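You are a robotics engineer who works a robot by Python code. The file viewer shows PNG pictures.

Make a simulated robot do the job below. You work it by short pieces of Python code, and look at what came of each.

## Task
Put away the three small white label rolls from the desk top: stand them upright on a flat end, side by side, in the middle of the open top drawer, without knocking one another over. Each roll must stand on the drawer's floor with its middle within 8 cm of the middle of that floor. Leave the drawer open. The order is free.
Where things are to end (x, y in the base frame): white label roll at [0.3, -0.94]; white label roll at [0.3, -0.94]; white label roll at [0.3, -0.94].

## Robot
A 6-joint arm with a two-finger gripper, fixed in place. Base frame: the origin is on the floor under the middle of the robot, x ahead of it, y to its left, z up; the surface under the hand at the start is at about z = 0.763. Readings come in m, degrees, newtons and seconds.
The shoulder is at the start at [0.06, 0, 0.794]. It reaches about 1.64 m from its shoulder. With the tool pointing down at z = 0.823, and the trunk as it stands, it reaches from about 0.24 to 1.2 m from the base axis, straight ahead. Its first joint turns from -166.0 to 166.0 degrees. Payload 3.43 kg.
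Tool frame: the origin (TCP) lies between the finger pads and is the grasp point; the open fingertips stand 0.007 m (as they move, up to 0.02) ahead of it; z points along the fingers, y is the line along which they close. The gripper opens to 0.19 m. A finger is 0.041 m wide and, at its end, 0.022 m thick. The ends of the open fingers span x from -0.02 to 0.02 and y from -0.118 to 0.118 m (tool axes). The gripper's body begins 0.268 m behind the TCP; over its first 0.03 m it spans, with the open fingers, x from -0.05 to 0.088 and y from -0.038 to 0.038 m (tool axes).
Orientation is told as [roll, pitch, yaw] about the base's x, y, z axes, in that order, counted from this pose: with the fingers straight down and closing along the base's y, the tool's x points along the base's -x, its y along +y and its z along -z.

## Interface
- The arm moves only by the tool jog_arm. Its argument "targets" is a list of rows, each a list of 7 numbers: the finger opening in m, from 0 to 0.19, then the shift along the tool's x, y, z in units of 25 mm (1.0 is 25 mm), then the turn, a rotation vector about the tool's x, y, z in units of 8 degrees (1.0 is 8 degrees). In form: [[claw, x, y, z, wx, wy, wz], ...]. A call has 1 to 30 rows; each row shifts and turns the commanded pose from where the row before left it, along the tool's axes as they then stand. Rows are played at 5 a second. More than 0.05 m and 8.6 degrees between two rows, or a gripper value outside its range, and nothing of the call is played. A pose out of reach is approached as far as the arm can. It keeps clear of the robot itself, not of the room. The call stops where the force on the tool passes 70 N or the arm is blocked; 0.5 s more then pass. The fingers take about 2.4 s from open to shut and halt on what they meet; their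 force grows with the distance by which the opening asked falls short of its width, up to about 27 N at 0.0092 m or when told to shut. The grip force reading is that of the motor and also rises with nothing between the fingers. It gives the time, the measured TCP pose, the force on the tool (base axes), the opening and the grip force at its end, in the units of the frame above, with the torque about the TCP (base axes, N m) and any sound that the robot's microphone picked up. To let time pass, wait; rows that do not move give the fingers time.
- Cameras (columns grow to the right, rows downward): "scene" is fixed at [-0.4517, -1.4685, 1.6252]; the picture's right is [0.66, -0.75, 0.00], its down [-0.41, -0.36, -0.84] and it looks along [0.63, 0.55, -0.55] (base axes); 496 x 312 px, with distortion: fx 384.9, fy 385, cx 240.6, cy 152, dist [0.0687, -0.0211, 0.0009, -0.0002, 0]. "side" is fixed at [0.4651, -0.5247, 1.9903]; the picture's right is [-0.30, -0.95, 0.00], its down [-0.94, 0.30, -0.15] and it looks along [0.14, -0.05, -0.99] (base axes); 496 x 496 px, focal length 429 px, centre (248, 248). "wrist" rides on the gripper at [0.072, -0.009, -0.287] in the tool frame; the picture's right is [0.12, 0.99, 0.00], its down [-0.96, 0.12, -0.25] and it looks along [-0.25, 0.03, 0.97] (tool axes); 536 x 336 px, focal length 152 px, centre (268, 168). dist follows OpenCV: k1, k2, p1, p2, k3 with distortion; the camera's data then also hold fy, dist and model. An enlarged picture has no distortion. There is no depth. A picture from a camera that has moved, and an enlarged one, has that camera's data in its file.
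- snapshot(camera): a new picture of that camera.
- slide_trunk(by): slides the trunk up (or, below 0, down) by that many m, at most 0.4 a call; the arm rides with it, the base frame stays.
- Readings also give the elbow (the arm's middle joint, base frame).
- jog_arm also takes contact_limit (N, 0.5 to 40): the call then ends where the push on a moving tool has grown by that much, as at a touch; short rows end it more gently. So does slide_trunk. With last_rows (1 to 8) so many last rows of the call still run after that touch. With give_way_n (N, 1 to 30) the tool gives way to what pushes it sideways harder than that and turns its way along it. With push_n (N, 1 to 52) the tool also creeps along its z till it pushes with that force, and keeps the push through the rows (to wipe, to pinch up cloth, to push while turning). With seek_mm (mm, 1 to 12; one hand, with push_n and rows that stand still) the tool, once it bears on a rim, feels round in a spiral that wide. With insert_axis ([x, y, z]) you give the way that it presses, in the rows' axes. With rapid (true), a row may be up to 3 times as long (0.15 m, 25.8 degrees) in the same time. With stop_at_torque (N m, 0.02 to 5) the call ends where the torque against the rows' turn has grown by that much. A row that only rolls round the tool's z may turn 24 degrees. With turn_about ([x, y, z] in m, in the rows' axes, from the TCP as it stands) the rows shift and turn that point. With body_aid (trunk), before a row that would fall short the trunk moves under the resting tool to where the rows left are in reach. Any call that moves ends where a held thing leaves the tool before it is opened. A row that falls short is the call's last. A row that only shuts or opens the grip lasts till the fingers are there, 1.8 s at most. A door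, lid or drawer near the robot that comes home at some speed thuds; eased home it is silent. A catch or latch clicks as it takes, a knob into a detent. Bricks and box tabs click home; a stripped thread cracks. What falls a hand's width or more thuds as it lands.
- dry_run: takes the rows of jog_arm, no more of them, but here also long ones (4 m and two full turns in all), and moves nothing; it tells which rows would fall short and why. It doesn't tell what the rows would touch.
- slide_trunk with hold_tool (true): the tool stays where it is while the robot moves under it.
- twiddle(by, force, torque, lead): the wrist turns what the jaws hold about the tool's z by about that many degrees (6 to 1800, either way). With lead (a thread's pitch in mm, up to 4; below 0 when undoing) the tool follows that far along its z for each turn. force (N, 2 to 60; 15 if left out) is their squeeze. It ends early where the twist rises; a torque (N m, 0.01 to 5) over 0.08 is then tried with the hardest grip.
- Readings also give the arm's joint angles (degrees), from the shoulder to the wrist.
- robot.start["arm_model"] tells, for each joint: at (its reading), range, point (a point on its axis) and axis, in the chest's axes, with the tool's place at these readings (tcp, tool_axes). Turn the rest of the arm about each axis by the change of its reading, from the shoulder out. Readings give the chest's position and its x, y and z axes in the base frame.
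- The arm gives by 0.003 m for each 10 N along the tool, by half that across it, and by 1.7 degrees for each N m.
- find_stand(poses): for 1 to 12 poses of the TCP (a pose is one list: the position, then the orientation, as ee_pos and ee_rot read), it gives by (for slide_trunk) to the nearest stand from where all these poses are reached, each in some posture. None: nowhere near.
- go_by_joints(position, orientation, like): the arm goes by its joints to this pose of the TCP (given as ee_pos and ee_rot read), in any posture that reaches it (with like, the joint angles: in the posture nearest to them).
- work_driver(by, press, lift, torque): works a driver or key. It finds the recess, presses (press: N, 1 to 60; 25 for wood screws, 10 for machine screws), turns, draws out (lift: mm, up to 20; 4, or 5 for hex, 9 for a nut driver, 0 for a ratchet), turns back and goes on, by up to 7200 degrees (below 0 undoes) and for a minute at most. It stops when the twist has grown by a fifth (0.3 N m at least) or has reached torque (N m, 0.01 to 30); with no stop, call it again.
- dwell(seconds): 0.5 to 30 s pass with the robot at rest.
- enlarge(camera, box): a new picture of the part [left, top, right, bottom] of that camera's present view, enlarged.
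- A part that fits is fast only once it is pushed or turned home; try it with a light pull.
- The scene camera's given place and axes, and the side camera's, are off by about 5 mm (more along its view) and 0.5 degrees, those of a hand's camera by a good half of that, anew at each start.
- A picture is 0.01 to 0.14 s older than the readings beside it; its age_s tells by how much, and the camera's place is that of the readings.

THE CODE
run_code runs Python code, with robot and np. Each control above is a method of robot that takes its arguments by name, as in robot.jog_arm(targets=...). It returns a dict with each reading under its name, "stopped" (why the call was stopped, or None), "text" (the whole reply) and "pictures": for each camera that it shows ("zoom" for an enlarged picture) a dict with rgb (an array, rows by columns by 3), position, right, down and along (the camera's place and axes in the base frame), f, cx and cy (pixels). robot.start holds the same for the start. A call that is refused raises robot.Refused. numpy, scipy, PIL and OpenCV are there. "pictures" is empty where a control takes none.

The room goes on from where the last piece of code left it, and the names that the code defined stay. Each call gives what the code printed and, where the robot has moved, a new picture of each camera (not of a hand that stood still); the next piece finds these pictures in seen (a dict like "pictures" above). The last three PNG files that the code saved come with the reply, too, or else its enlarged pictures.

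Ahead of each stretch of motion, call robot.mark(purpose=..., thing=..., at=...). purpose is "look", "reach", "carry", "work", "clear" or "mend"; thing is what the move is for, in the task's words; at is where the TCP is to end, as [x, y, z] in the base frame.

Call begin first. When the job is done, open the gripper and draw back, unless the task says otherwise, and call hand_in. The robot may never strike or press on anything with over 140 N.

Request:
begin()

```text
The code runs in /workdir/runs/start0.
time_s: 0.0
ee_pos: [0.726, -0.1568, 1.0025]
ee_rot: [0.0, 0.1, 0.0]
wrist_force: [0.3, -0.6, -0.2]
ft_torque: [-0.01, 0.0, -0.01]
gripper_width: 0.19
grasp_force: 0.2
joint angles: [13.2, 10.3, 0.0, 92.1, 0.0, 77.6, -13.2]
elbow: [0.2312, -0.0376, 1.482]
trunk travel left (down, up): [-0.169, 0.071]
chest position: [-0.0004, -0.0001, 0.7937]
chest axes: [[1.0, 0.0, -0.0001], [0.0, 1.0, 0.0], [0.0001, 0.0, 1.0]]
at 0 s; pictures: scene, wrist, side
```

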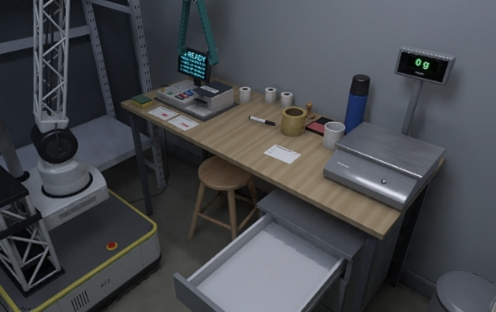

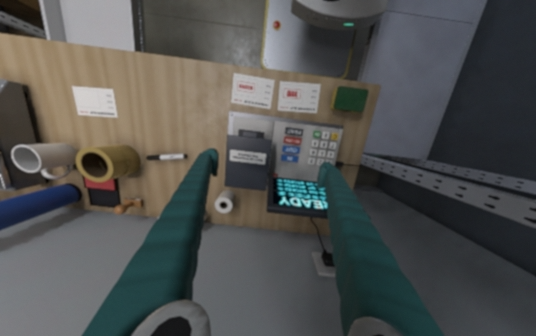

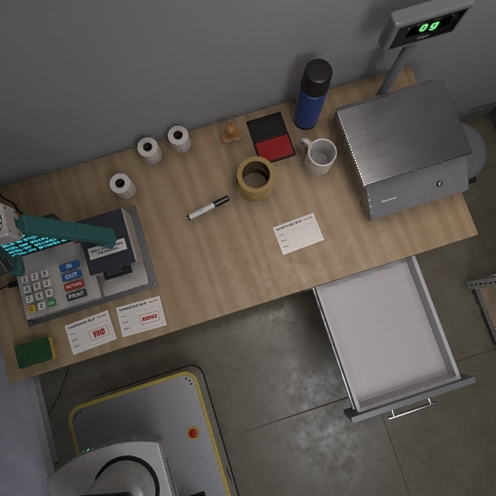

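```python
from PIL import Image
import json
print({k:v for k,v in robot.start.items() if k!='pictures'})
for k,p in robot.start['pictures'].items():
    print(k,{a:b for a,b in p.items() if a!='rgb'})
z1=robot.enlarge(camera='side',box=[100,110,200,210])['pictures']['zoom']
z2=robot.enlarge(camera='scene',box=[225,70,305,120])['pictures']['zoom']
z3=robot.enlarge(camera='side',box=[290,240,490,440])['pictures']['zoom']
for z in (z1,z2,z3): print(z['rgb'].shape,{a:b for a,b in z.items() if a!='rgb'})
```

```text
{'stopped': None, 'text': 'time_s: 0.0\nee_pos: [0.726, -0.1568, 1.0025]\nee_rot: [0.0, 0.1, 0.0]\nwrist_force: [0.3, -0.6, -0.2]\nft_torque: [-0.01, 0.0, -0.01]\ngripper_width: 0.19\ngrasp_force: 0.2\njoint angles: [13.2, 10.3, 0.0, 92.1, 0.0, 77.6, -13.2]\nelbow: [0.2312, -0.0376, 1.482]\ntrunk travel left (down, up): [-0.169, 0.071]\nchest position: [-0.0004, -0.0001, 0.7937]\nchest axes: [[1.0, 0.0, -0.0001], [0.0, 1.0, 0.0], [0.0001, 0.0, 1.0]]', 'time_s': 0.0, 'ee_pos': [0.726, -0.1568, 1.0025], 'ee_rot': [0.0, 0.1, 0.0], 'wrist_force': [0.3, -0.6, -0.2], 'ft_torque': [-0.01, 0.0, -0.01], 'gripper_width': 0.19, 'grasp_force': 0.2, 'joint angles': [13.2, 10.3, 0.0, 92.1, 0.0, 77.6, -13.2], 'elbow': [0.2312, -0.0376, 1.482], 'trunk travel left (down, up)': [-0.169, 0.071], 'chest position': [-0.0004, -0.0001, 0.7937], 'chest axes': [[1.0, 0.0, -0.0001], [0.0, 1.0, 0.0], [0.0001, 0.0, 1.0]], 'arm_model': {'at': [13.23, 10.28, 0.0, 92.15, 0.0, 77.57, -13.24], 'range': [[-164.0, 164.0], [-84.0, 118.0], [0.0, 0.0], [2.0, 147.0], [-164.0, 164.0], [-115.0, 115.0], [-172.0, 172.0]], 'point': [[0.06, 0.0, -0.2143], [0.0599, 0.0, 0.0001], [0.0968, -0.0087, 0.209], [0.2284, -0.0396, 0.6879], [0.3943, -0.0786, 0.699], [0.7255, -0.1565, 0.6241], [0.7255, -0.1565, 0.5541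]], 'axis': [[0.0001, 0.0, -1.0], [0.2289, 0.9734, 0.0], [0.0, 0.0, 0.0], [0.2289, 0.9734, 0.0], [0.9506, -0.2236, -0.2152], [0.2289, 0.9734, 0.0], [0.0001, -0.0001, -1.0]], 'slides': [False, False, False, False, False, False, False], 'tcp': [0.7256, -0.1566, 0.2091], 'tool_axes': [[-1.0, -0.0001, -0.0001], [-0.0001, 1.0, -0.0001], [0.0001, -0.0001, -1.0]]}}
scene {'position': array([-0.4517, -1.4685,  1.6252]), 'right': array([ 0.6604, -0.7509,  0.    ]), 'down': array([-0.4126, -0.3629, -0.8355]), 'along': array([ 0.6274,  0.5518, -0.5495]), 'f': 384.9, 'cx': 240.6, 'cy': 152.0, 'fy': 385.0, 'dist': array([ 0.0687, -0.0211,  0.0009, -0.0002,  0.    ]), 'model': 'radial', 'age_s': 0.029}
wrist {'position': array([ 0.6548, -0.1668,  1.2901]), 'right': array([-0.1189,  0.9929, -0.    ]), 'down': array([0.9621, 0.1152, 0.2474]), 'along': array([ 0.2456,  0.0294, -0.9689]), 'f': 152.5, 'cx': 268.0, 'cy': 168.0, 'age_s': 0.023}
side {'position': array([ 0.4651, -0.5247,  1.9903]), 'right': array([-0.3001, -0.9539,  0.    ]), 'down': array([-0.9428,  0.2967, -0.1519]), 'along': array([ 0.1449, -0.0456, -0.9884]), 'f': 428.8, 'cx': 248.0, 'cy': 248.0, 'age_s': 0.02}
(496, 496, 3) {'position': array([ 0.4651, -0.5247,  1.9903]), 'right': array([-0.3001, -0.9539,  0.    ]), 'down': array([-0.9428,  0.2967, -0.1519]), 'along': array([ 0.1449, -0.0456, -0.9884]), 'f': 2126.8, 'cx': 734.1, 'cy': 684.5, 'age_s': 0.02}
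(312, 496, 3) {'position': array([-0.4517, -1.4685,  1.6252]), 'right': array([ 0.6604, -0.7509,  0.    ]), 'down': array([-0.4126, -0.3629, -0.8355]), 'along': array([ 0.6274,  0.5518, -0.5495]), 'f': 2391.7, 'cx': 96.8, 'cy': 508.9, 'age_s': 0.029}
(496, 496, 3) {'position': array([ 0.4651, -0.5247,  1.9903]), 'right': array([-0.3001, -0.9539,  0.    ]), 'down': array([-0.9428,  0.2967, -0.1519]), 'along': array([ 0.1449, -0.0456, -0.9884]), 'f': 1063.4, 'cx': -104.2, 'cy': 19.8, 'age_s': 0.02}
at 0 s; pictures: 002_zoom.png, 003_zoom.png, 004_zoom.png
```

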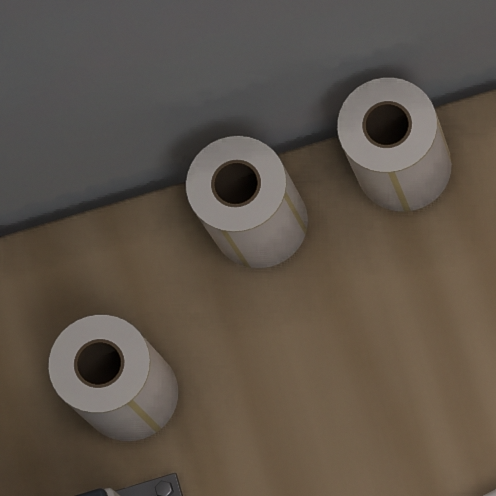

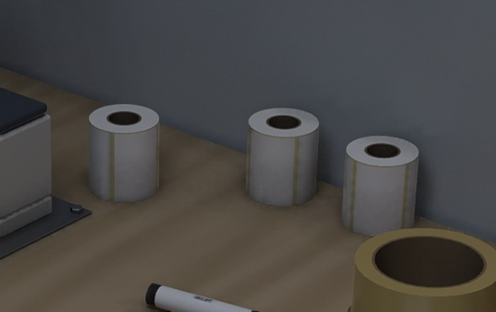

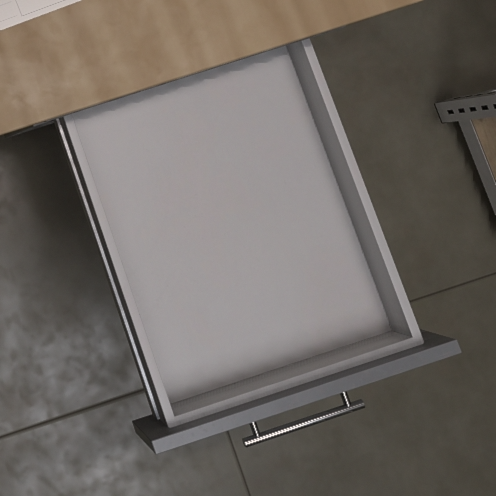

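```python
def ray(c,u,v):
    d=c['along']+c['right']*(u-c['cx'])/c['f']+c['down']*(v-c['cy'])/c.get('fy',c['f'])
    return np.array(c['position']),d/np.linalg.norm(d)
def atz(c,u,v,z):
    o,d=ray(c,u,v); return o+d*(z-o[2])/d[2]
def tri(*rs):
    A=np.zeros((3,3));b=np.zeros(3)
    for o,d in rs:
        M=np.eye(3)-np.outer(d,d);A+=M;b+=M@o
    p=np.linalg.solve(A,b)
    return p,[np.linalg.norm(np.cross(p-o,d)) for o,d in rs]
def proj(c,p):
    q=np.array(p)-c['position'];z=q@c['along']
    return np.array([c['cx']+c['f']*(q@c['right'])/z,c['cy']+c.get('fy',c['f'])*(q@c['down'])/z])
np.set_printoptions(precision=4,suppress=True)
for a,b in [((99,363),(124,118.5)),((236,183.5),(283.5,122)),((387,124.5),(382,150.5))]:
    print(tri(ray(z1,*a),ray(z2,*b)))
z4=robot.enlarge(camera='scene',box=[165,180,375,312])['pictures']['zoom']
z5=robot.enlarge(camera='wrist',box=[150,150,290,240])['pictures']['zoom']
z6=robot.enlarge(camera='scene',box=[120,0,360,151])['pictures']['zoom']
```

```text
(array([ 0.9238, -0.2883,  0.816 ]), [np.float64(9.28731100866193e-05), np.float64(9.287311008657139e-05)])
(array([ 1.0037, -0.3916,  0.8166]), [np.float64(0.00019865598068164996), np.float64(0.0001986559806816891)])
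(array([ 1.0116, -0.4848,  0.8171]), [np.float64(0.0005672284041902594), np.float64(0.0005672284041901444)])
at 0 s; pictures: 005_zoom.png, 006_zoom.png, 007_zoom.png
```

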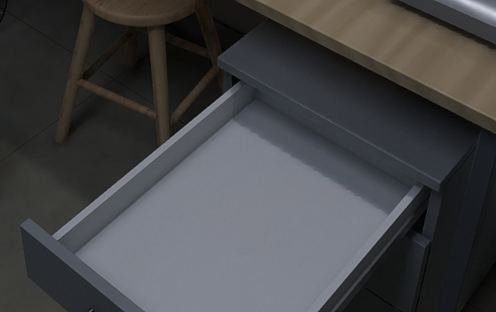

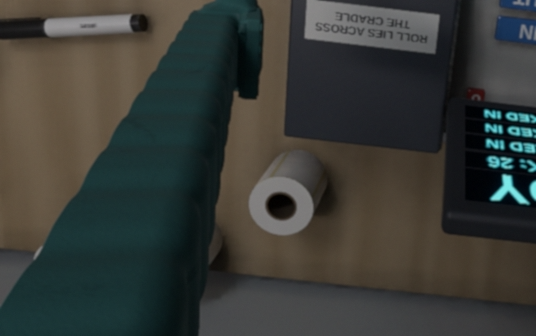

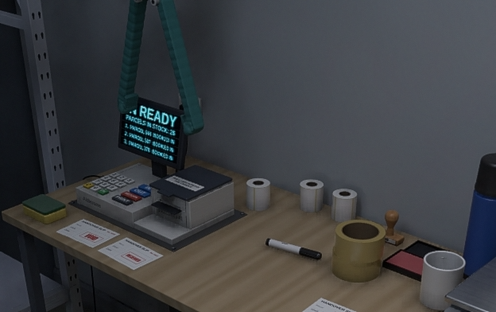

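```python
print(tri(ray(z1,99,363),ray(z2,124,118.5),ray(z5,281,206)))
print(tri(ray(z2,124,118.5),ray(z5,281,206)))
a1=robot.enlarge(camera='side',box=[330,355,415,440])['pictures']['zoom']
a2=robot.enlarge(camera='scene',box=[165,255,255,312])['pictures']['zoom']
a3=robot.enlarge(camera='side',box=[400,330,485,415])['pictures']['zoom']
```

```text
(array([ 0.9238, -0.2882,  0.8158]), [np.float64(1.7662072500658395e-05), np.float64(0.00023281642064649732), np.float64(0.00024835767422108716)])
(array([ 0.9237, -0.2882,  0.8158]), [np.float64(0.00024051700168474684), np.float64(0.00024051700168468393)])
at 0 s; pictures: 008_zoom.png, 009_zoom.png, 010_zoom.png
```

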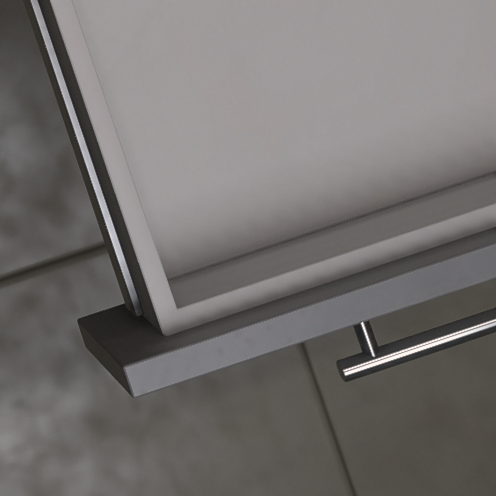

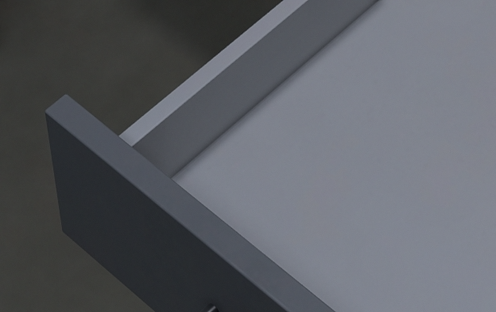

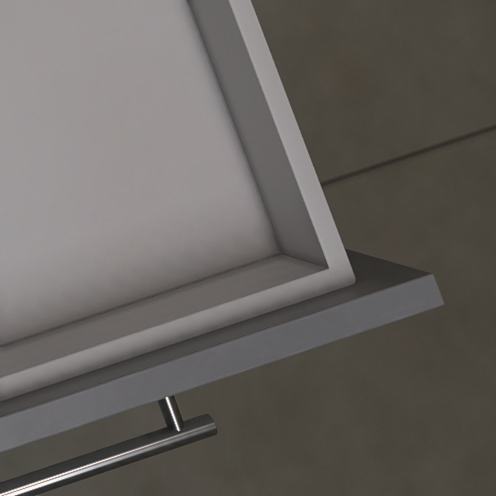

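```python
b1=robot.enlarge(camera='scene',box=[240,180,370,262])['pictures']['zoom']
b2=robot.enlarge(camera='scene',box=[240,105,330,167])['pictures']['zoom']
b3=robot.enlarge(camera='side',box=[180,130,330,280])['pictures']['zoom']
```

```text
at 0 s; pictures: 011_zoom.png, 012_zoom.png, 013_zoom.png
```

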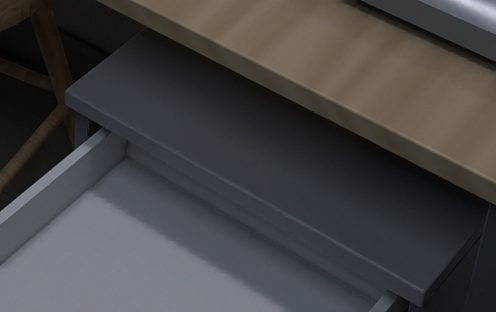

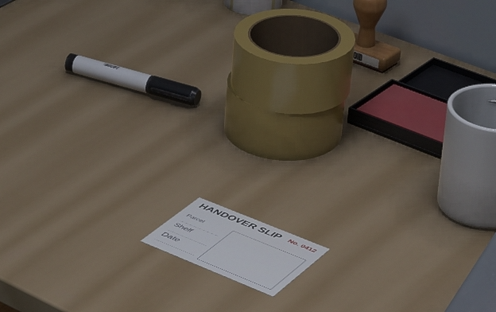

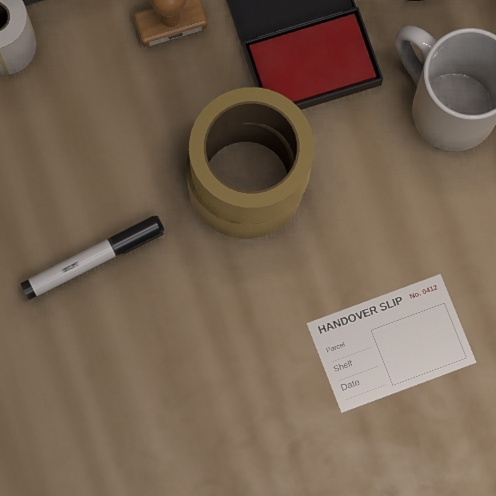

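```python
print('slip')
for a,b in [((306.5,323),(198,197.5)),((441,274.5),(329.5,249)),((476,362),(273,296)),((341.5,412),(140.5,240.5))]:
    print(tri(ray(b3,*a),ray(b2,*b)))
print('tape top',tri(ray(b3,251,147),ray(b2,294,35)))
print('front panel left top outer',tri(ray(a1,133,397),ray(a2,46,110)))
print('front panel left top inner',tri(ray(a1,123,366),ray(a2,66,94)))
print('front panel left bottom outer',tri(ray(a1,86,345),ray(a2,63,231)))
# left wall top inner edge
def plane(c,p,q):
    o,d1=ray(c,*p);_,d2=ray(c,*q);n=np.cross(d1,d2);return o,n/np.linalg.norm(n)
def hit(r,pl):
    o,d=r;return o+d*((pl[0]-o)@pl[1])/(d@pl[1])
pl=plane(a2,(132,146),(308,0))
print('wall top inner',hit(ray(a1,177,308),pl),hit(ray(a1,72,0),pl))
pf=plane(a2,(172,179),(381,0))
print('floor left',hit(ray(a1,168,279),pf))
for z in (0.5,0.52,0.54,0.56,0.58):
    print(z,atz(a2,172,179,z),atz(a2,381,0,z),atz(b1,126,157,z),atz(a3,279,253,z),atz(a1,168,279,z))
for z in (0.6,0.62,0.64):
    print(z,atz(a3,329,268,z),atz(a1,177,308,z))
```

```text
slip
(array([ 0.6808, -0.6677,  0.7572]), [np.float64(0.001265871077681881), np.float64(0.001265871077681793)])
(array([ 0.6867, -0.7955,  0.7585]), [np.float64(0.0010282178125142322), np.float64(0.0010282178125142992)])
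(array([ 0.6025, -0.7995,  0.7584]), [np.float64(0.001063192085211153), np.float64(0.001063192085211239)])
(array([ 0.596 , -0.6727,  0.7579]), [np.float64(0.0008090852132120023), np.float64(0.0008090852132118659)])
tape top (array([ 0.8205, -0.659 ,  0.853 ]), [np.float64(0.0006460443403420661), np.float64(0.0006460443403421669)])
front panel left top outer (array([ 0.0422, -0.7368,  0.5742]), [np.float64(0.000615591138258734), np.float64(0.0006155911382586375)])
front panel left top inner (array([ 0.0585, -0.7368,  0.5739]), [np.float64(0.0009810077831669355), np.float64(0.0009810077831667627)])
front panel left bottom outer (array([ 0.0426, -0.7372,  0.4583]), [np.float64(0.0013989315634954738), np.float64(0.0013989315634953135)])
wall top inner [ 0.0723 -0.7795  0.5503] [ 0.2455 -0.7795  0.5491]
floor left [ 0.0765 -0.7879  0.5055]
0.5 [ 0.094  -0.7847  0.5   ] [ 0.2882 -0.7854  0.5   ] [ 0.5279 -0.7853  0.5   ] [ 0.0747 -1.1068  0.5   ] [ 0.075  -0.7889  0.5   ]
0.52 [ 0.0843 -0.7968  0.52  ] [ 0.275  -0.7975  0.52  ] [ 0.5105 -0.7975  0.52  ] [ 0.0799 -1.099   0.52  ] [ 0.0803 -0.7854  0.52  ]
0.54 [ 0.0746 -0.809   0.54  ] [ 0.2619 -0.8097  0.54  ] [ 0.4931 -0.8096  0.54  ] [ 0.0851 -1.0911  0.54  ] [ 0.0855 -0.7818  0.54  ]
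0.56 [ 0.0649 -0.8211  0.56  ] [ 0.2487 -0.8218  0.56  ] [ 0.4757 -0.8218  0.56  ] [ 0.0904 -1.0833  0.56  ] [ 0.0908 -0.7783  0.56  ]
0.58 [ 0.0552 -0.8333  0.58  ] [ 0.2356 -0.834   0.58  ] [ 0.4582 -0.8339  0.58  ] [ 0.0956 -1.0755  0.58  ] [ 0.096  -0.7747  0.58  ]
0.6 [ 0.0855 -1.0905  0.6   ] [ 0.0859 -0.7707  0.6   ]
0.62 [ 0.091  -1.0823  0.62  ] [ 0.0913 -0.7672  0.62  ]
0.64 [ 0.0964 -1.0742  0.64  ] [ 0.0968 -0.7637  0.64  ]
at 0 s; pictures: none, as the robot has not moved
```

```python
import cv2
print('desk back edge',[atz(z1,*p,0.757) for p in [(0,238),(185,184),(436,106),(496,88)]])
print('dark line',[atz(z1,*p,0.757) for p in [(0,226),(150,185),(496,80)]])
print('desk front edge',[atz(z3,*p,0.757) for p in [(0,136),(420,0)]])
rolls=[np.array([0.9238,-0.2882,0.816]),np.array([1.0037,-0.3916,0.8166]),np.array([1.0116,-0.4848,0.8171])]
def draw(c,cyls,s=2):
    im=cv2.resize(np.ascontiguousarray(c['rgb']),None,fx=s,fy=s,interpolation=cv2.INTER_CUBIC)
    for p,r,h in cyls:
        for dz in (0,-h):
            for t in np.linspace(0,2*np.pi,40):
                q=proj(c,p+np.array([r*np.cos(t),r*np.sin(t),dz]))*s
                cv2.circle(im,(int(round(q[0])),int(round(q[1]))),1,(255,0,0),-1)
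    return im
Image.fromarray(np.vstack([draw(z1,[(p,0.0283,0.06) for p in rolls]),draw(z2,[(p,0.0283,0.06) for p in rolls])])).save('fit.png')
c1=robot.enlarge(camera='side',box=[0,170,170,340])['pictures']['zoom']
c2=robot.enlarge(camera='scene',box=[145,35,265,125])['pictures']['zoom']
c3=robot.enlarge(camera='wrist',box=[200,100,380,230])['pictures']['zoom']
Image.fromarray(c2['rgb']).save('c2.png');Image.fromarray(c3['rgb']).save('c3.png')
```

```text
desk back edge [array([ 1.0407, -0.2393,  0.757 ]), array([ 1.0402, -0.3553,  0.757 ]), array([ 1.0425, -0.5151,  0.757 ]), array([ 1.0427, -0.5534,  0.757 ])]
dark line [array([ 1.0481, -0.2412,  0.757 ]), array([ 1.046 , -0.3348,  0.757 ]), array([ 1.0476, -0.5549,  0.757 ])]
desk front edge [array([ 0.4804, -0.6556,  0.757 ]), array([ 0.4833, -1.1771,  0.757 ])]
at 0 s; pictures: fit.png, c2.png, c3.png
```

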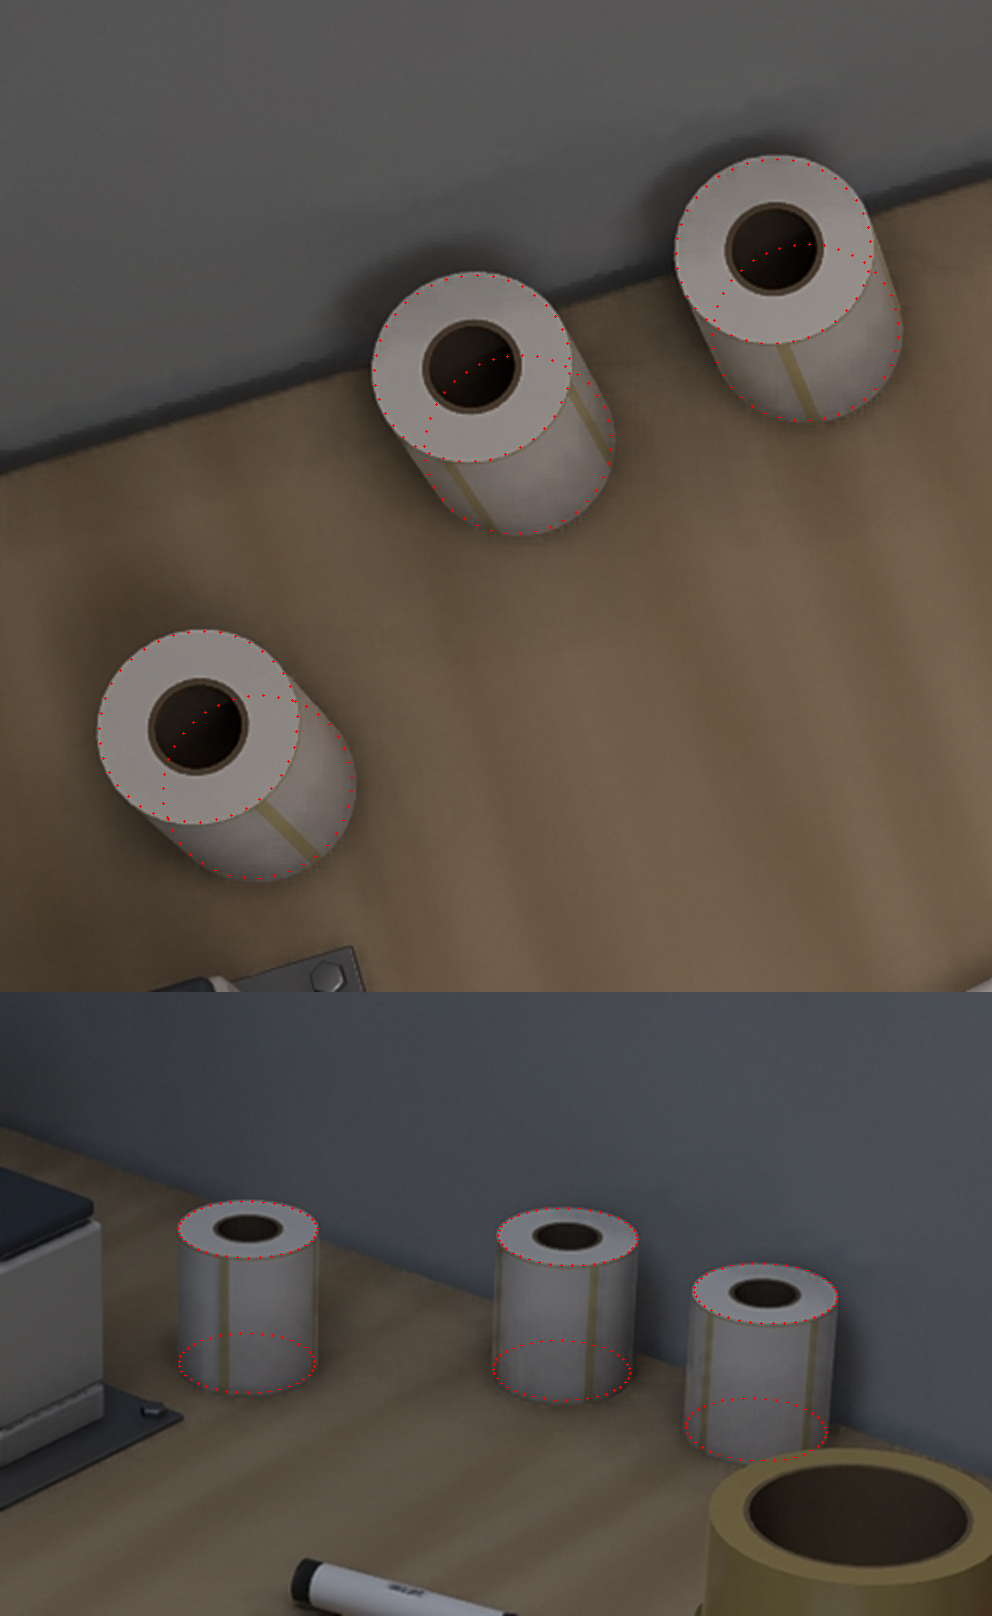

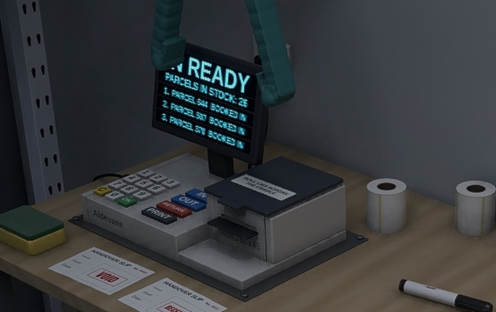

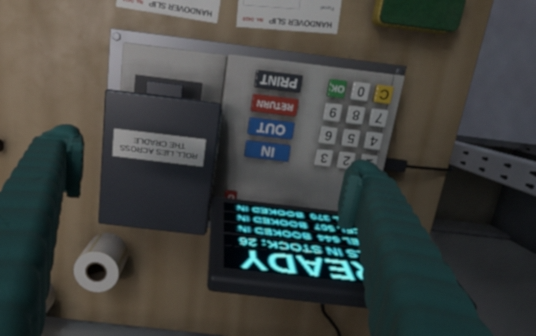

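```python
print('printer',tri(ray(c3,99,222),ray(c2,343,179)),tri(ray(c3,206,234),ray(c2,281,157)))
print('screen top',tri(ray(c3,208,288),ray(c2,268,68)))
from scipy.spatial.transform import Rotation as Rot, Slerp
from scipy.interpolate import PchipInterpolator
R0=np.diag([-1.,1,-1])
def RM(rpy): return Rot.from_euler('xyz',rpy,degrees=True).as_matrix()@R0
last=robot.start
def show(r):
    for k in ('stopped','time_s','ee_pos','ee_rot','wrist_force','ft_torque','gripper_width','grasp_force','joint angles','elbow'):
        print(k,r.get(k),end='; ')
    print()
    ex=[l for l in r['text'].split('\n') if not l.split(':')[0] in ('time_s','ee_pos','ee_rot','wrist_force','ft_torque','gripper_width','grasp_force','joint angles','elbow','trunk travel left (down, up)','chest position','chest axes')]
    if ex: print(ex)
def to_rows(p,R,poses):
    rows=[];p=np.array(p,float)
    for q,Q,g in poses:
        d=R.T@(q-p)/0.025; w=Rot.from_matrix(R.T@Q).as_rotvec(degrees=True)/8
        rows.append([float(g),*map(float,d),*map(float,w)]);p=np.array(q);R=Q
    return rows
def rounded(pts,rad):
    pts=[np.array(p,float) for p in pts];out=[pts[0]]
    for i in range(1,len(pts)-1):
        a,b,c=pts[i-1],pts[i],pts[i+1];r=rad[i-1]
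        r1,r2=(r if isinstance(r,tuple) else (r,r))
        s=b+(a-b)/np.linalg.norm(a-b)*r1;e=b+(c-b)/np.linalg.norm(c-b)*r2
        for t in np.linspace(0,1,30): out.append((1-t)**2*s+2*t*(1-t)*b+t*t*e)
    out.append(pts[-1]);return np.array(out)
def sm(x): x=np.clip(x,0,1);return x*x*(3-2*x)
def plan(pts,rad,rpy1,g0,g1,n,rot=(0,1),gr=(0,1),p0=None,rpy0=None,ramp=(3,4)):
    p0=np.array(last['ee_pos']) if p0 is None else np.array(p0)
    rpy0=np.array(last['ee_rot']) if rpy0 is None else np.array(rpy0)
    P=rounded([p0]+list(pts),rad);S=np.r_[0,np.cumsum(np.linalg.norm(np.diff(P,axis=0),axis=1))]
    k=np.arange(n);v=np.minimum(1,np.minimum((k+0.7)/(ramp[0]+.001),(n-1-k+0.6)/(ramp[1]+.001)));u=np.cumsum(v)/v.sum()
    poses=[]
    for f in u:
        q=np.array([np.interp(f*S[-1],S,P[:,j]) for j in range(3)])
        a=sm((f-rot[0])/(rot[1]-rot[0]));b=np.clip((f-gr[0])/(gr[1]-gr[0]),0,1)
        poses.append((q,RM(rpy0+(np.array(rpy1)-rpy0)*a),g0+(g1-g0)*b))
    rows=to_rows(p0,RM(rpy0),poses);A=np.array(rows)
    print('len %.3f max step %.4f max turn %.2f'%(S[-1],np.linalg.norm(A[:,1:4],axis=1).max()*.025,np.linalg.norm(A[:,4:],axis=1).max()*8))
    return rows,poses
TILT=-15
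Rg=RM([0,TILT,0]);print(Rg)
g1=np.array([0.9238,-0.2882,0.792])
pre=g1-Rg[:,2]*0.075
rows,poses=plan([g1-Rg[:,2]*0.19,pre],[(0.12,0.09)],[0,TILT,0],0.19,0.085,12,rot=(0,0.85),gr=(0,0.01))
for q,Q,g in poses: print(q,g)
print(robot.dry_run(targets=rows)['text'])
print(robot.find_stand(poses=[[1.012,-0.485,0.79,0,TILT,0],[0.303,-1.007,0.525,0,TILT,-90],[0.303,-0.88,0.525,0,TILT,-90],[0.303,-0.88,0.9,0,TILT,-90]])['text'])
```

```text
printer (array([ 0.8387, -0.2791,  0.8522]), [np.float64(0.0012843960488921405), np.float64(0.0012843960488919516)]) (array([ 0.8411, -0.1523,  0.849 ]), [np.float64(0.002496111153128141), np.float64(0.0024961111531280784)])
screen top (array([ 0.8305, -0.1481,  0.9859]), [np.float64(0.00048410276625591314), np.float64(0.0004841027662559034)])
[[-0.9659  0.      0.2588]
 [ 0.      1.      0.    ]
 [-0.2588  0.     -0.9659]]
len 0.290 max step 0.0330 max turn 2.96
[ 0.7317 -0.1618  1.0015] 0.085
[ 0.7456 -0.1741  0.9989] 0.085
[ 0.7676 -0.1936  0.995 ] 0.085
[ 0.7921 -0.2152  0.9904] 0.085
[ 0.8165 -0.2361  0.9832] 0.085
[ 0.8404 -0.2553  0.9713] 0.085
[ 0.8627 -0.2716  0.9535] 0.085
[ 0.8814 -0.2829  0.9289] 0.085
[ 0.8936 -0.2876  0.9025] 0.085
[ 0.8997 -0.2882  0.882 ] 0.085
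[ 0.9031 -0.2882  0.8692] 0.085
[ 0.9044 -0.2882  0.8644] 0.085
every row is in reach
by: 0.0
at 0 s; pictures: scene, wrist, side
```

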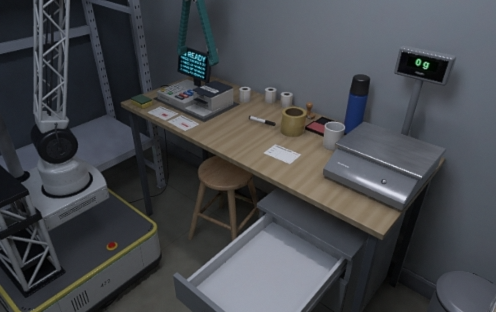

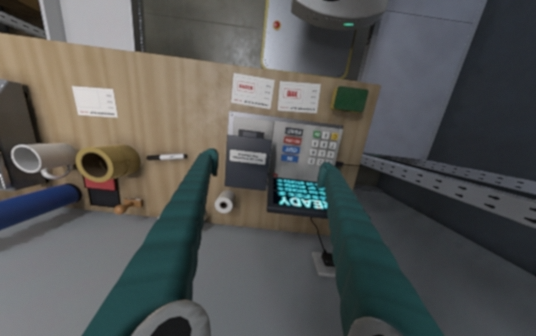

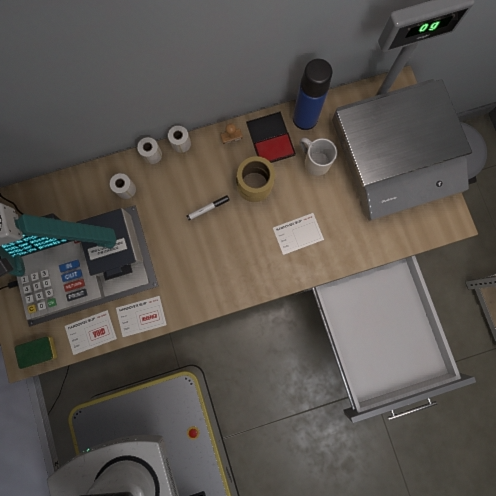

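```python
rows,poses=plan([[0.765,-0.288,1.005],g1-Rg[:,2]*0.18,pre],[(0.08,0.055),(0.055,0.07)],[0,TILT,0],0.19,0.085,14,rot=(0.1,0.9),gr=(0,0.01))
for q,Q,g in poses: print(q,g)
robot.mark(purpose='reach',thing='white label roll',at=list(map(float,g1)))
last=robot.jog_arm(targets=rows);show(last)
w1=robot.enlarge(camera='wrist',box=[170,130,330,230])['pictures']['zoom']
Image.fromarray(draw(w1,[(p,0.0285,0.061) for p in rolls])).save('w1.png')
s1=robot.enlarge(camera='scene',box=[200,40,310,110])['pictures']['zoom']
Image.fromarray(s1['rgb']).save('s1.png')
```

```text
len 0.334 max step 0.0309 max turn 2.60
[ 0.7281 -0.1637  1.0026] 0.085
[ 0.733  -0.1805  1.003 ] 0.085
[ 0.741  -0.2071  1.0035] 0.085
[ 0.7513 -0.2362  1.0034] 0.085
[ 0.7669 -0.2627  1.0012] 0.085
[ 0.79   -0.282   0.9955] 0.085
[ 0.8186 -0.2881  0.9863] 0.085
[ 0.8466 -0.2881  0.9735] 0.085
[ 0.8693 -0.2882  0.9527] 0.085
[ 0.8853 -0.2882  0.9264] 0.085
[ 0.8948 -0.2882  0.9003] 0.085
[ 0.9    -0.2882  0.8809] 0.085
[ 0.9032 -0.2882  0.8689] 0.085
[ 0.9044 -0.2882  0.8644] 0.085
stopped None; time_s 3.2; ee_pos [0.9034, -0.2885, 0.865]; ee_rot [0.0, -15.2, -0.1]; wrist_force [-0.9, -0.8, 0.6]; ft_torque [0.02, -0.01, 0.03]; gripper_width 0.0844; grasp_force 0.0; joint angles [21.4, 21.5, 0.0, 93.0, 6.9, 51.5, -24.9]; elbow [0.3426, -0.1129, 1.4354]; 
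["joints allow a turn about the tool's z of: [190.0, -140.0]"]
at 3 s; pictures: scene, wrist, side, w1.png, s1.png
```

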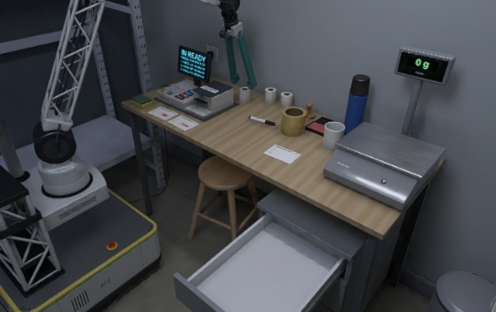

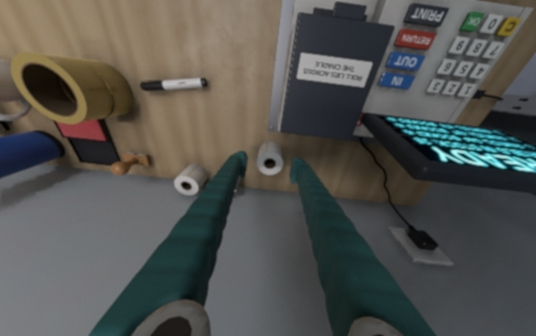

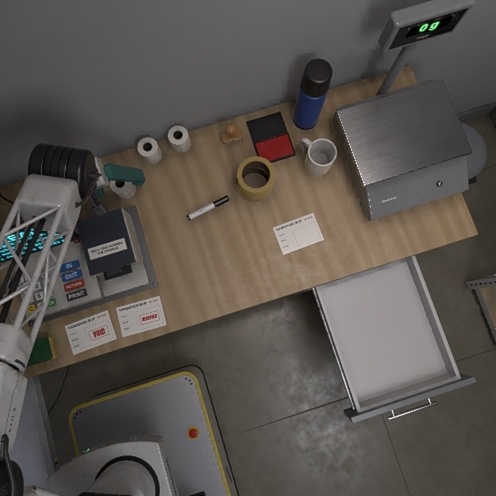

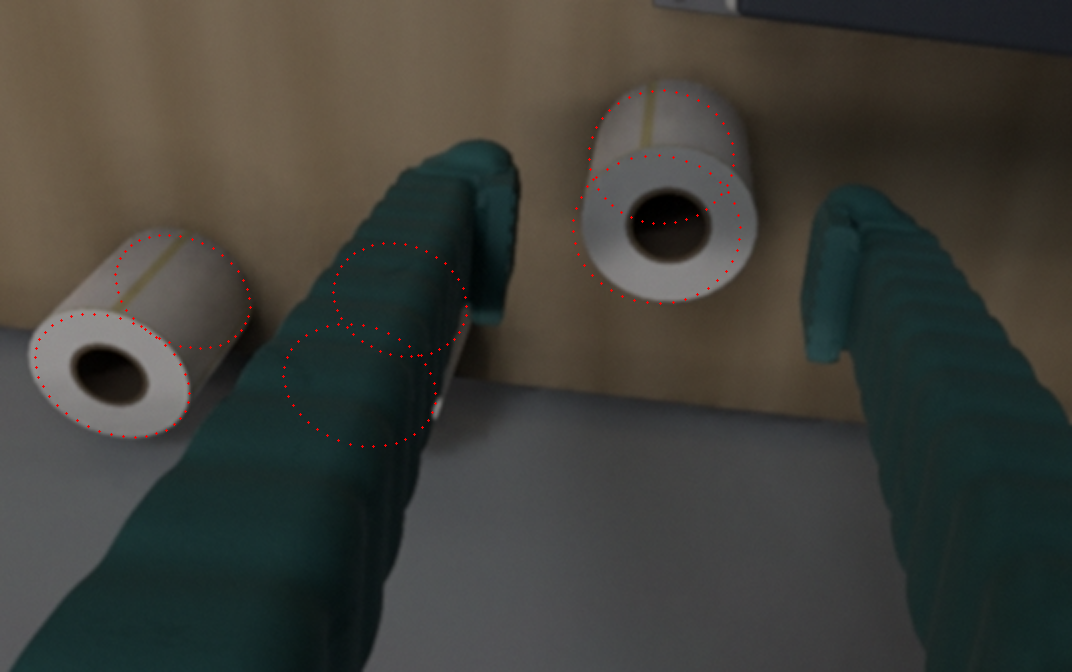

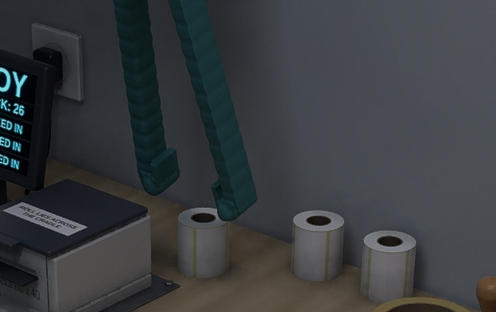

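```python
print(tri(ray(w1,334.75,112.5),ray(z5,281,206)))
print(tri(ray(w1,334.75,112.5),ray(z5,281,206),ray(z1,99,363)))
print(tri(ray(w1,55,187.5),ray(z1,387,124.5)))
for z in (0.816,0.82,0.824,0.828):
    print(z,atz(w1,334.75,112.5,z),np.linalg.norm(atz(w1,291,112,z)-atz(w1,378.7,112,z)),atz(z5,281,206,z),atz(w1,55,187.5,z),np.linalg.norm(atz(z1,49,363,z)-atz(z1,150,363,z)))
w1b=robot.enlarge(camera='wrist',box=[222,132,312,188])['pictures']['zoom']
im=draw(w1b,[])
R=RM(last['ee_rot']);p=np.array(last['ee_pos'])
def fingers(im,c,s=2):
    R=RM(last['ee_rot']);p=np.array(last['ee_pos']);w=last['gripper_width']/2
    for sg in (-1,1):
        pts=[proj(c,p+R@np.array([x,sg*w,z]))*s for x,z in [(-.0205,-.018),(.0205,-.018),(.0205,.018),(-.0205,.018)]]
        cv2.polylines(im,[np.round(pts).astype(np.int32)],True,(255,255,0),1)
    return im
Image.fromarray(fingers(im,w1b)).save('w1.png')
s1b=robot.enlarge(camera='scene',box=[210,60,293,112])['pictures']['zoom']
Image.fromarray(fingers(draw(s1b,[]),s1b)).save('s1.png')
```

```text
(array([ 0.9143, -0.2844,  0.83  ]), [np.float64(0.0010118138082023818), np.float64(0.0010118138082021826)])
(array([ 0.9227, -0.2867,  0.8157]), [np.float64(0.003275868507379315), np.float64(0.0014714892269291613), np.float64(0.001876695169743543)])
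(array([ 1.0114, -0.4855,  0.817 ]), [np.float64(0.0007077132322965463), np.float64(0.0007077132322966632)])
0.816 [ 0.9205 -0.284   0.816 ] 0.05963721586376957 [ 0.9234 -0.288   0.816 ] [ 1.0114 -0.4862  0.816 ] 0.057762534579867485
0.82 [ 0.9184 -0.2842  0.82  ] 0.0588624550211094 [ 0.9211 -0.287   0.82  ] [ 1.0081 -0.4838  0.82  ] 0.057565778948155455
0.824 [ 0.9163 -0.2843  0.824 ] 0.05808769417844916 [ 0.9189 -0.286   0.824 ] [ 1.0048 -0.4813  0.824 ] 0.05736902331644337
0.828 [ 0.9142 -0.2845  0.828 ] 0.05731293333578898 [ 0.9166 -0.2849  0.828 ] [ 1.0016 -0.4789  0.828 ] 0.05717226768473127
at 3 s; pictures: w1.png, s1.png
```

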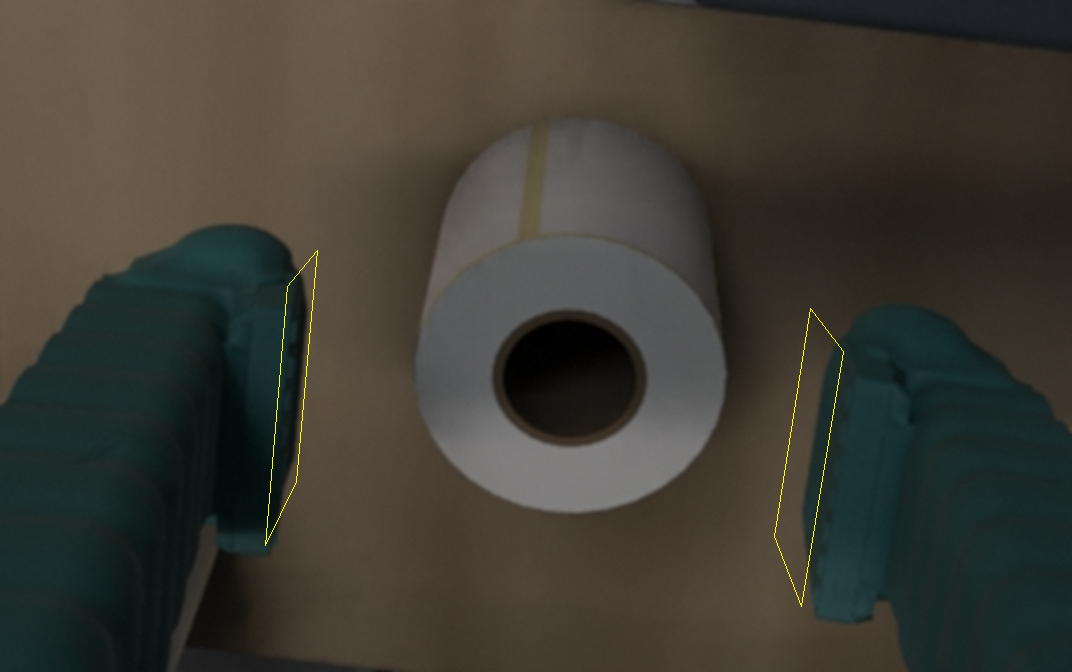

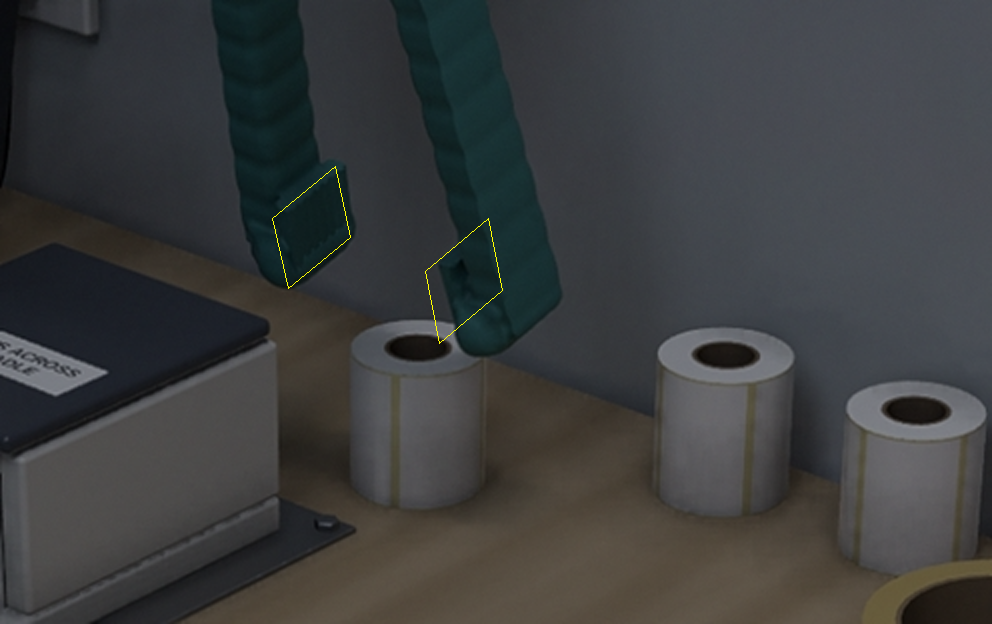

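```python
g1=np.array([0.9180,-0.2858,0.795])
robot.mark(purpose='reach',thing='white label roll',at=list(map(float,g1)))
rows,poses=plan([g1],[],[0,TILT,0],0.085,0.085,6,ramp=(2,3))
rows+= [[0.048,0,0,0,0,0,0]]
last=robot.jog_arm(targets=rows);show(last)
w=robot.enlarge(camera='wrist',box=[222,132,312,188])['pictures']['zoom']
s=robot.enlarge(camera='scene',box=[210,60,293,112])['pictures']['zoom']
Image.fromarray(fingers(draw(w,[]),w)).save('w1.png');Image.fromarray(fingers(draw(s,[]),s)).save('s1.png')
```

```text
len 0.072 max step 0.0188 max turn 0.09
stopped None; time_s 5.6; ee_pos [0.9192, -0.2856, 0.7952]; ee_rot [0.1, -14.9, -0.1]; wrist_force [0.6, -0.3, 0.1]; ft_torque [0.02, -0.01, -0.04]; gripper_width 0.0586; grasp_force 24.8; joint angles [20.8, 24.7, 0.0, 96.0, 7.4, 45.5, -25.3]; elbow [0.3777, -0.1216, 1.4183]; 
["joints allow a turn about the tool's z of: [190.0, -140.0]"]
at 6 s; pictures: scene, wrist, side, w1.png, s1.png
```

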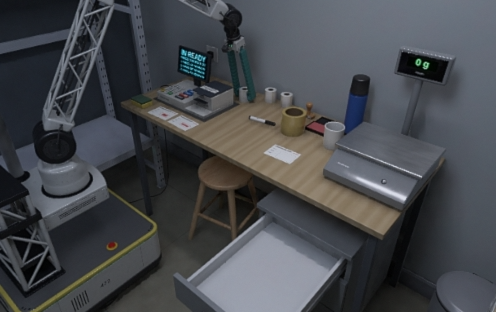

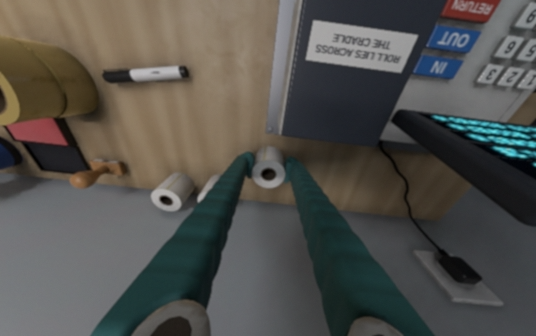

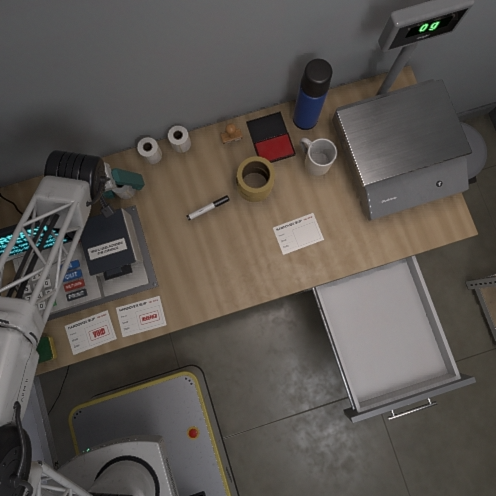

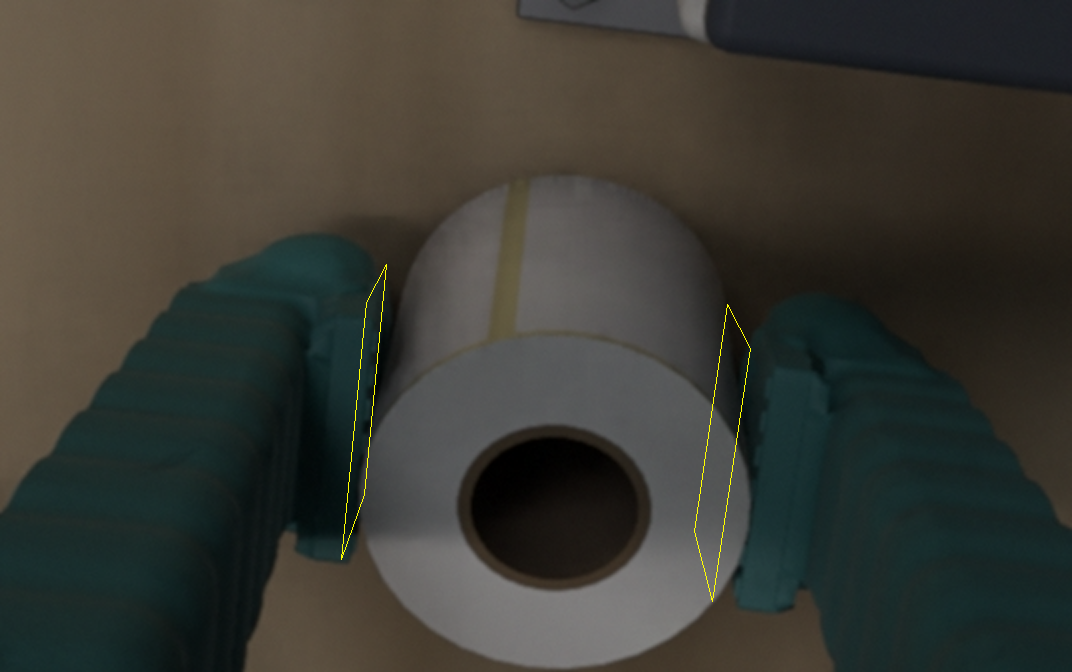

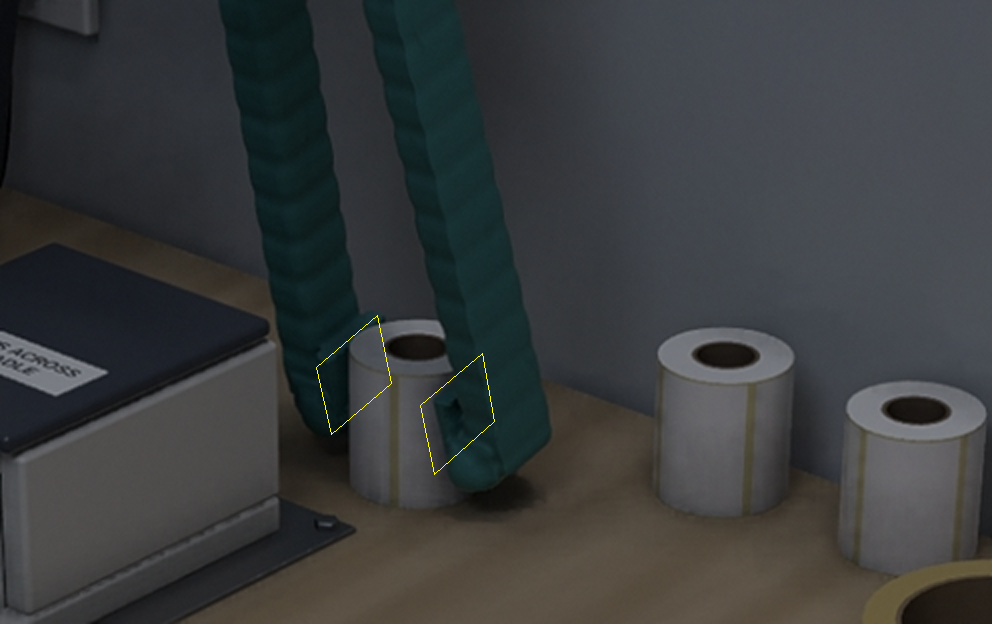

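```python
grip1=dict(last); wg1=w
def carry(tgt,zc=0.915,zend=0.60,yaw=-90,n=30,back=(0,0),tilt=TILT,roll=0):
    p=np.array(last['ee_pos'])
    return plan([[p[0]+back[0],p[1]+back[1],zc],[tgt[0],tgt[1],zc],[tgt[0],tgt[1],zend]],[(0.085,0.14),(0.30,0.24)],[roll,tilt,yaw],0.048,0.048,n,rot=(0.08,0.92),ramp=(3,3))
t1=np.array([0.302,-1.008,0.53])
rows,poses=carry(t1)
for q,Q,g in poses: print(q)
d=robot.dry_run(targets=rows)['text'];print(d)
if 'every row is in reach' in d:
    robot.mark(purpose='carry',thing='white label roll',at=list(map(float,t1)))
    last=robot.jog_arm(targets=rows);show(last)
    w=robot.enlarge(camera='wrist',box=[222,132,312,188])['pictures']['zoom']
    wd=robot.enlarge(camera='wrist',box=[140,50,380,200])['pictures']['zoom']
    s=robot.enlarge(camera='scene',box=[215,200,355,288])['pictures']['zoom']
    Image.fromarray(fingers(draw(w,[]),w)).save('w1.png');Image.fromarray(draw(wd,[])).save('wd.png');Image.fromarray(fingers(draw(s,[]),s)).save('s1.png')
```

```text
len 1.244 max step 0.0456 max turn 5.87
[ 0.9192 -0.2856  0.8058]
[ 0.9192 -0.2856  0.8316]
[ 0.9122 -0.2938  0.8707]
[ 0.8897 -0.3202  0.8992]
[ 0.8613 -0.3534  0.9115]
[ 0.8318 -0.3879  0.9149]
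[ 0.8022 -0.4226  0.915 ]
[ 0.7726 -0.4572  0.915 ]
[ 0.743  -0.4919  0.915 ]
[ 0.7134 -0.5265  0.915 ]
[ 0.6838 -0.5612  0.915 ]
[ 0.6542 -0.5958  0.915 ]
[ 0.6246 -0.6305  0.915 ]
[ 0.595  -0.6651  0.915 ]
[ 0.5654 -0.6998  0.915 ]
[ 0.5358 -0.7344  0.915 ]
[ 0.5062 -0.769   0.915 ]
[ 0.4766 -0.8037  0.9142]
[ 0.4471 -0.8382  0.9105]
[ 0.418  -0.8723  0.9024]
[ 0.3897 -0.9053  0.8889]
[ 0.3633 -0.9363  0.8686]
[ 0.3402 -0.9633  0.8403]
[ 0.3221 -0.9844  0.8043]
[ 0.3101 -0.9985  0.7628]
[ 0.3038 -1.0059  0.7183]
[ 0.302  -1.008   0.6729]
[ 0.302  -1.008   0.6334]
[ 0.302  -1.008   0.6091]
[ 0.302 -1.008  0.6  ]
every row is in reach
stopped stopped in row 5: the held thing left the tool; the commanded pose is now the measured one; time_s 7.1; ee_pos [0.8655, -0.346, 0.9071]; ee_rot [0.3, -15.5, -0.5]; wrist_force [0.1, 0.1, 0.5]; ft_torque [-0.04, 0.03, 0.0]; gripper_width 0.0486; grasp_force 0.0; joint angles [26.5, 19.6, 0.0, 91.1, 8.3, 55.9, -29.8]; elbow [0.3128, -0.1253, 1.4454]; 
["joints allow a turn about the tool's z of: [200.0, -140.0]", 'stopped in row 5: the held thing left the tool; the commanded pose is now the measured one']
at 7 s; pictures: scene, wrist, side, w1.png, wd.png, s1.png
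```

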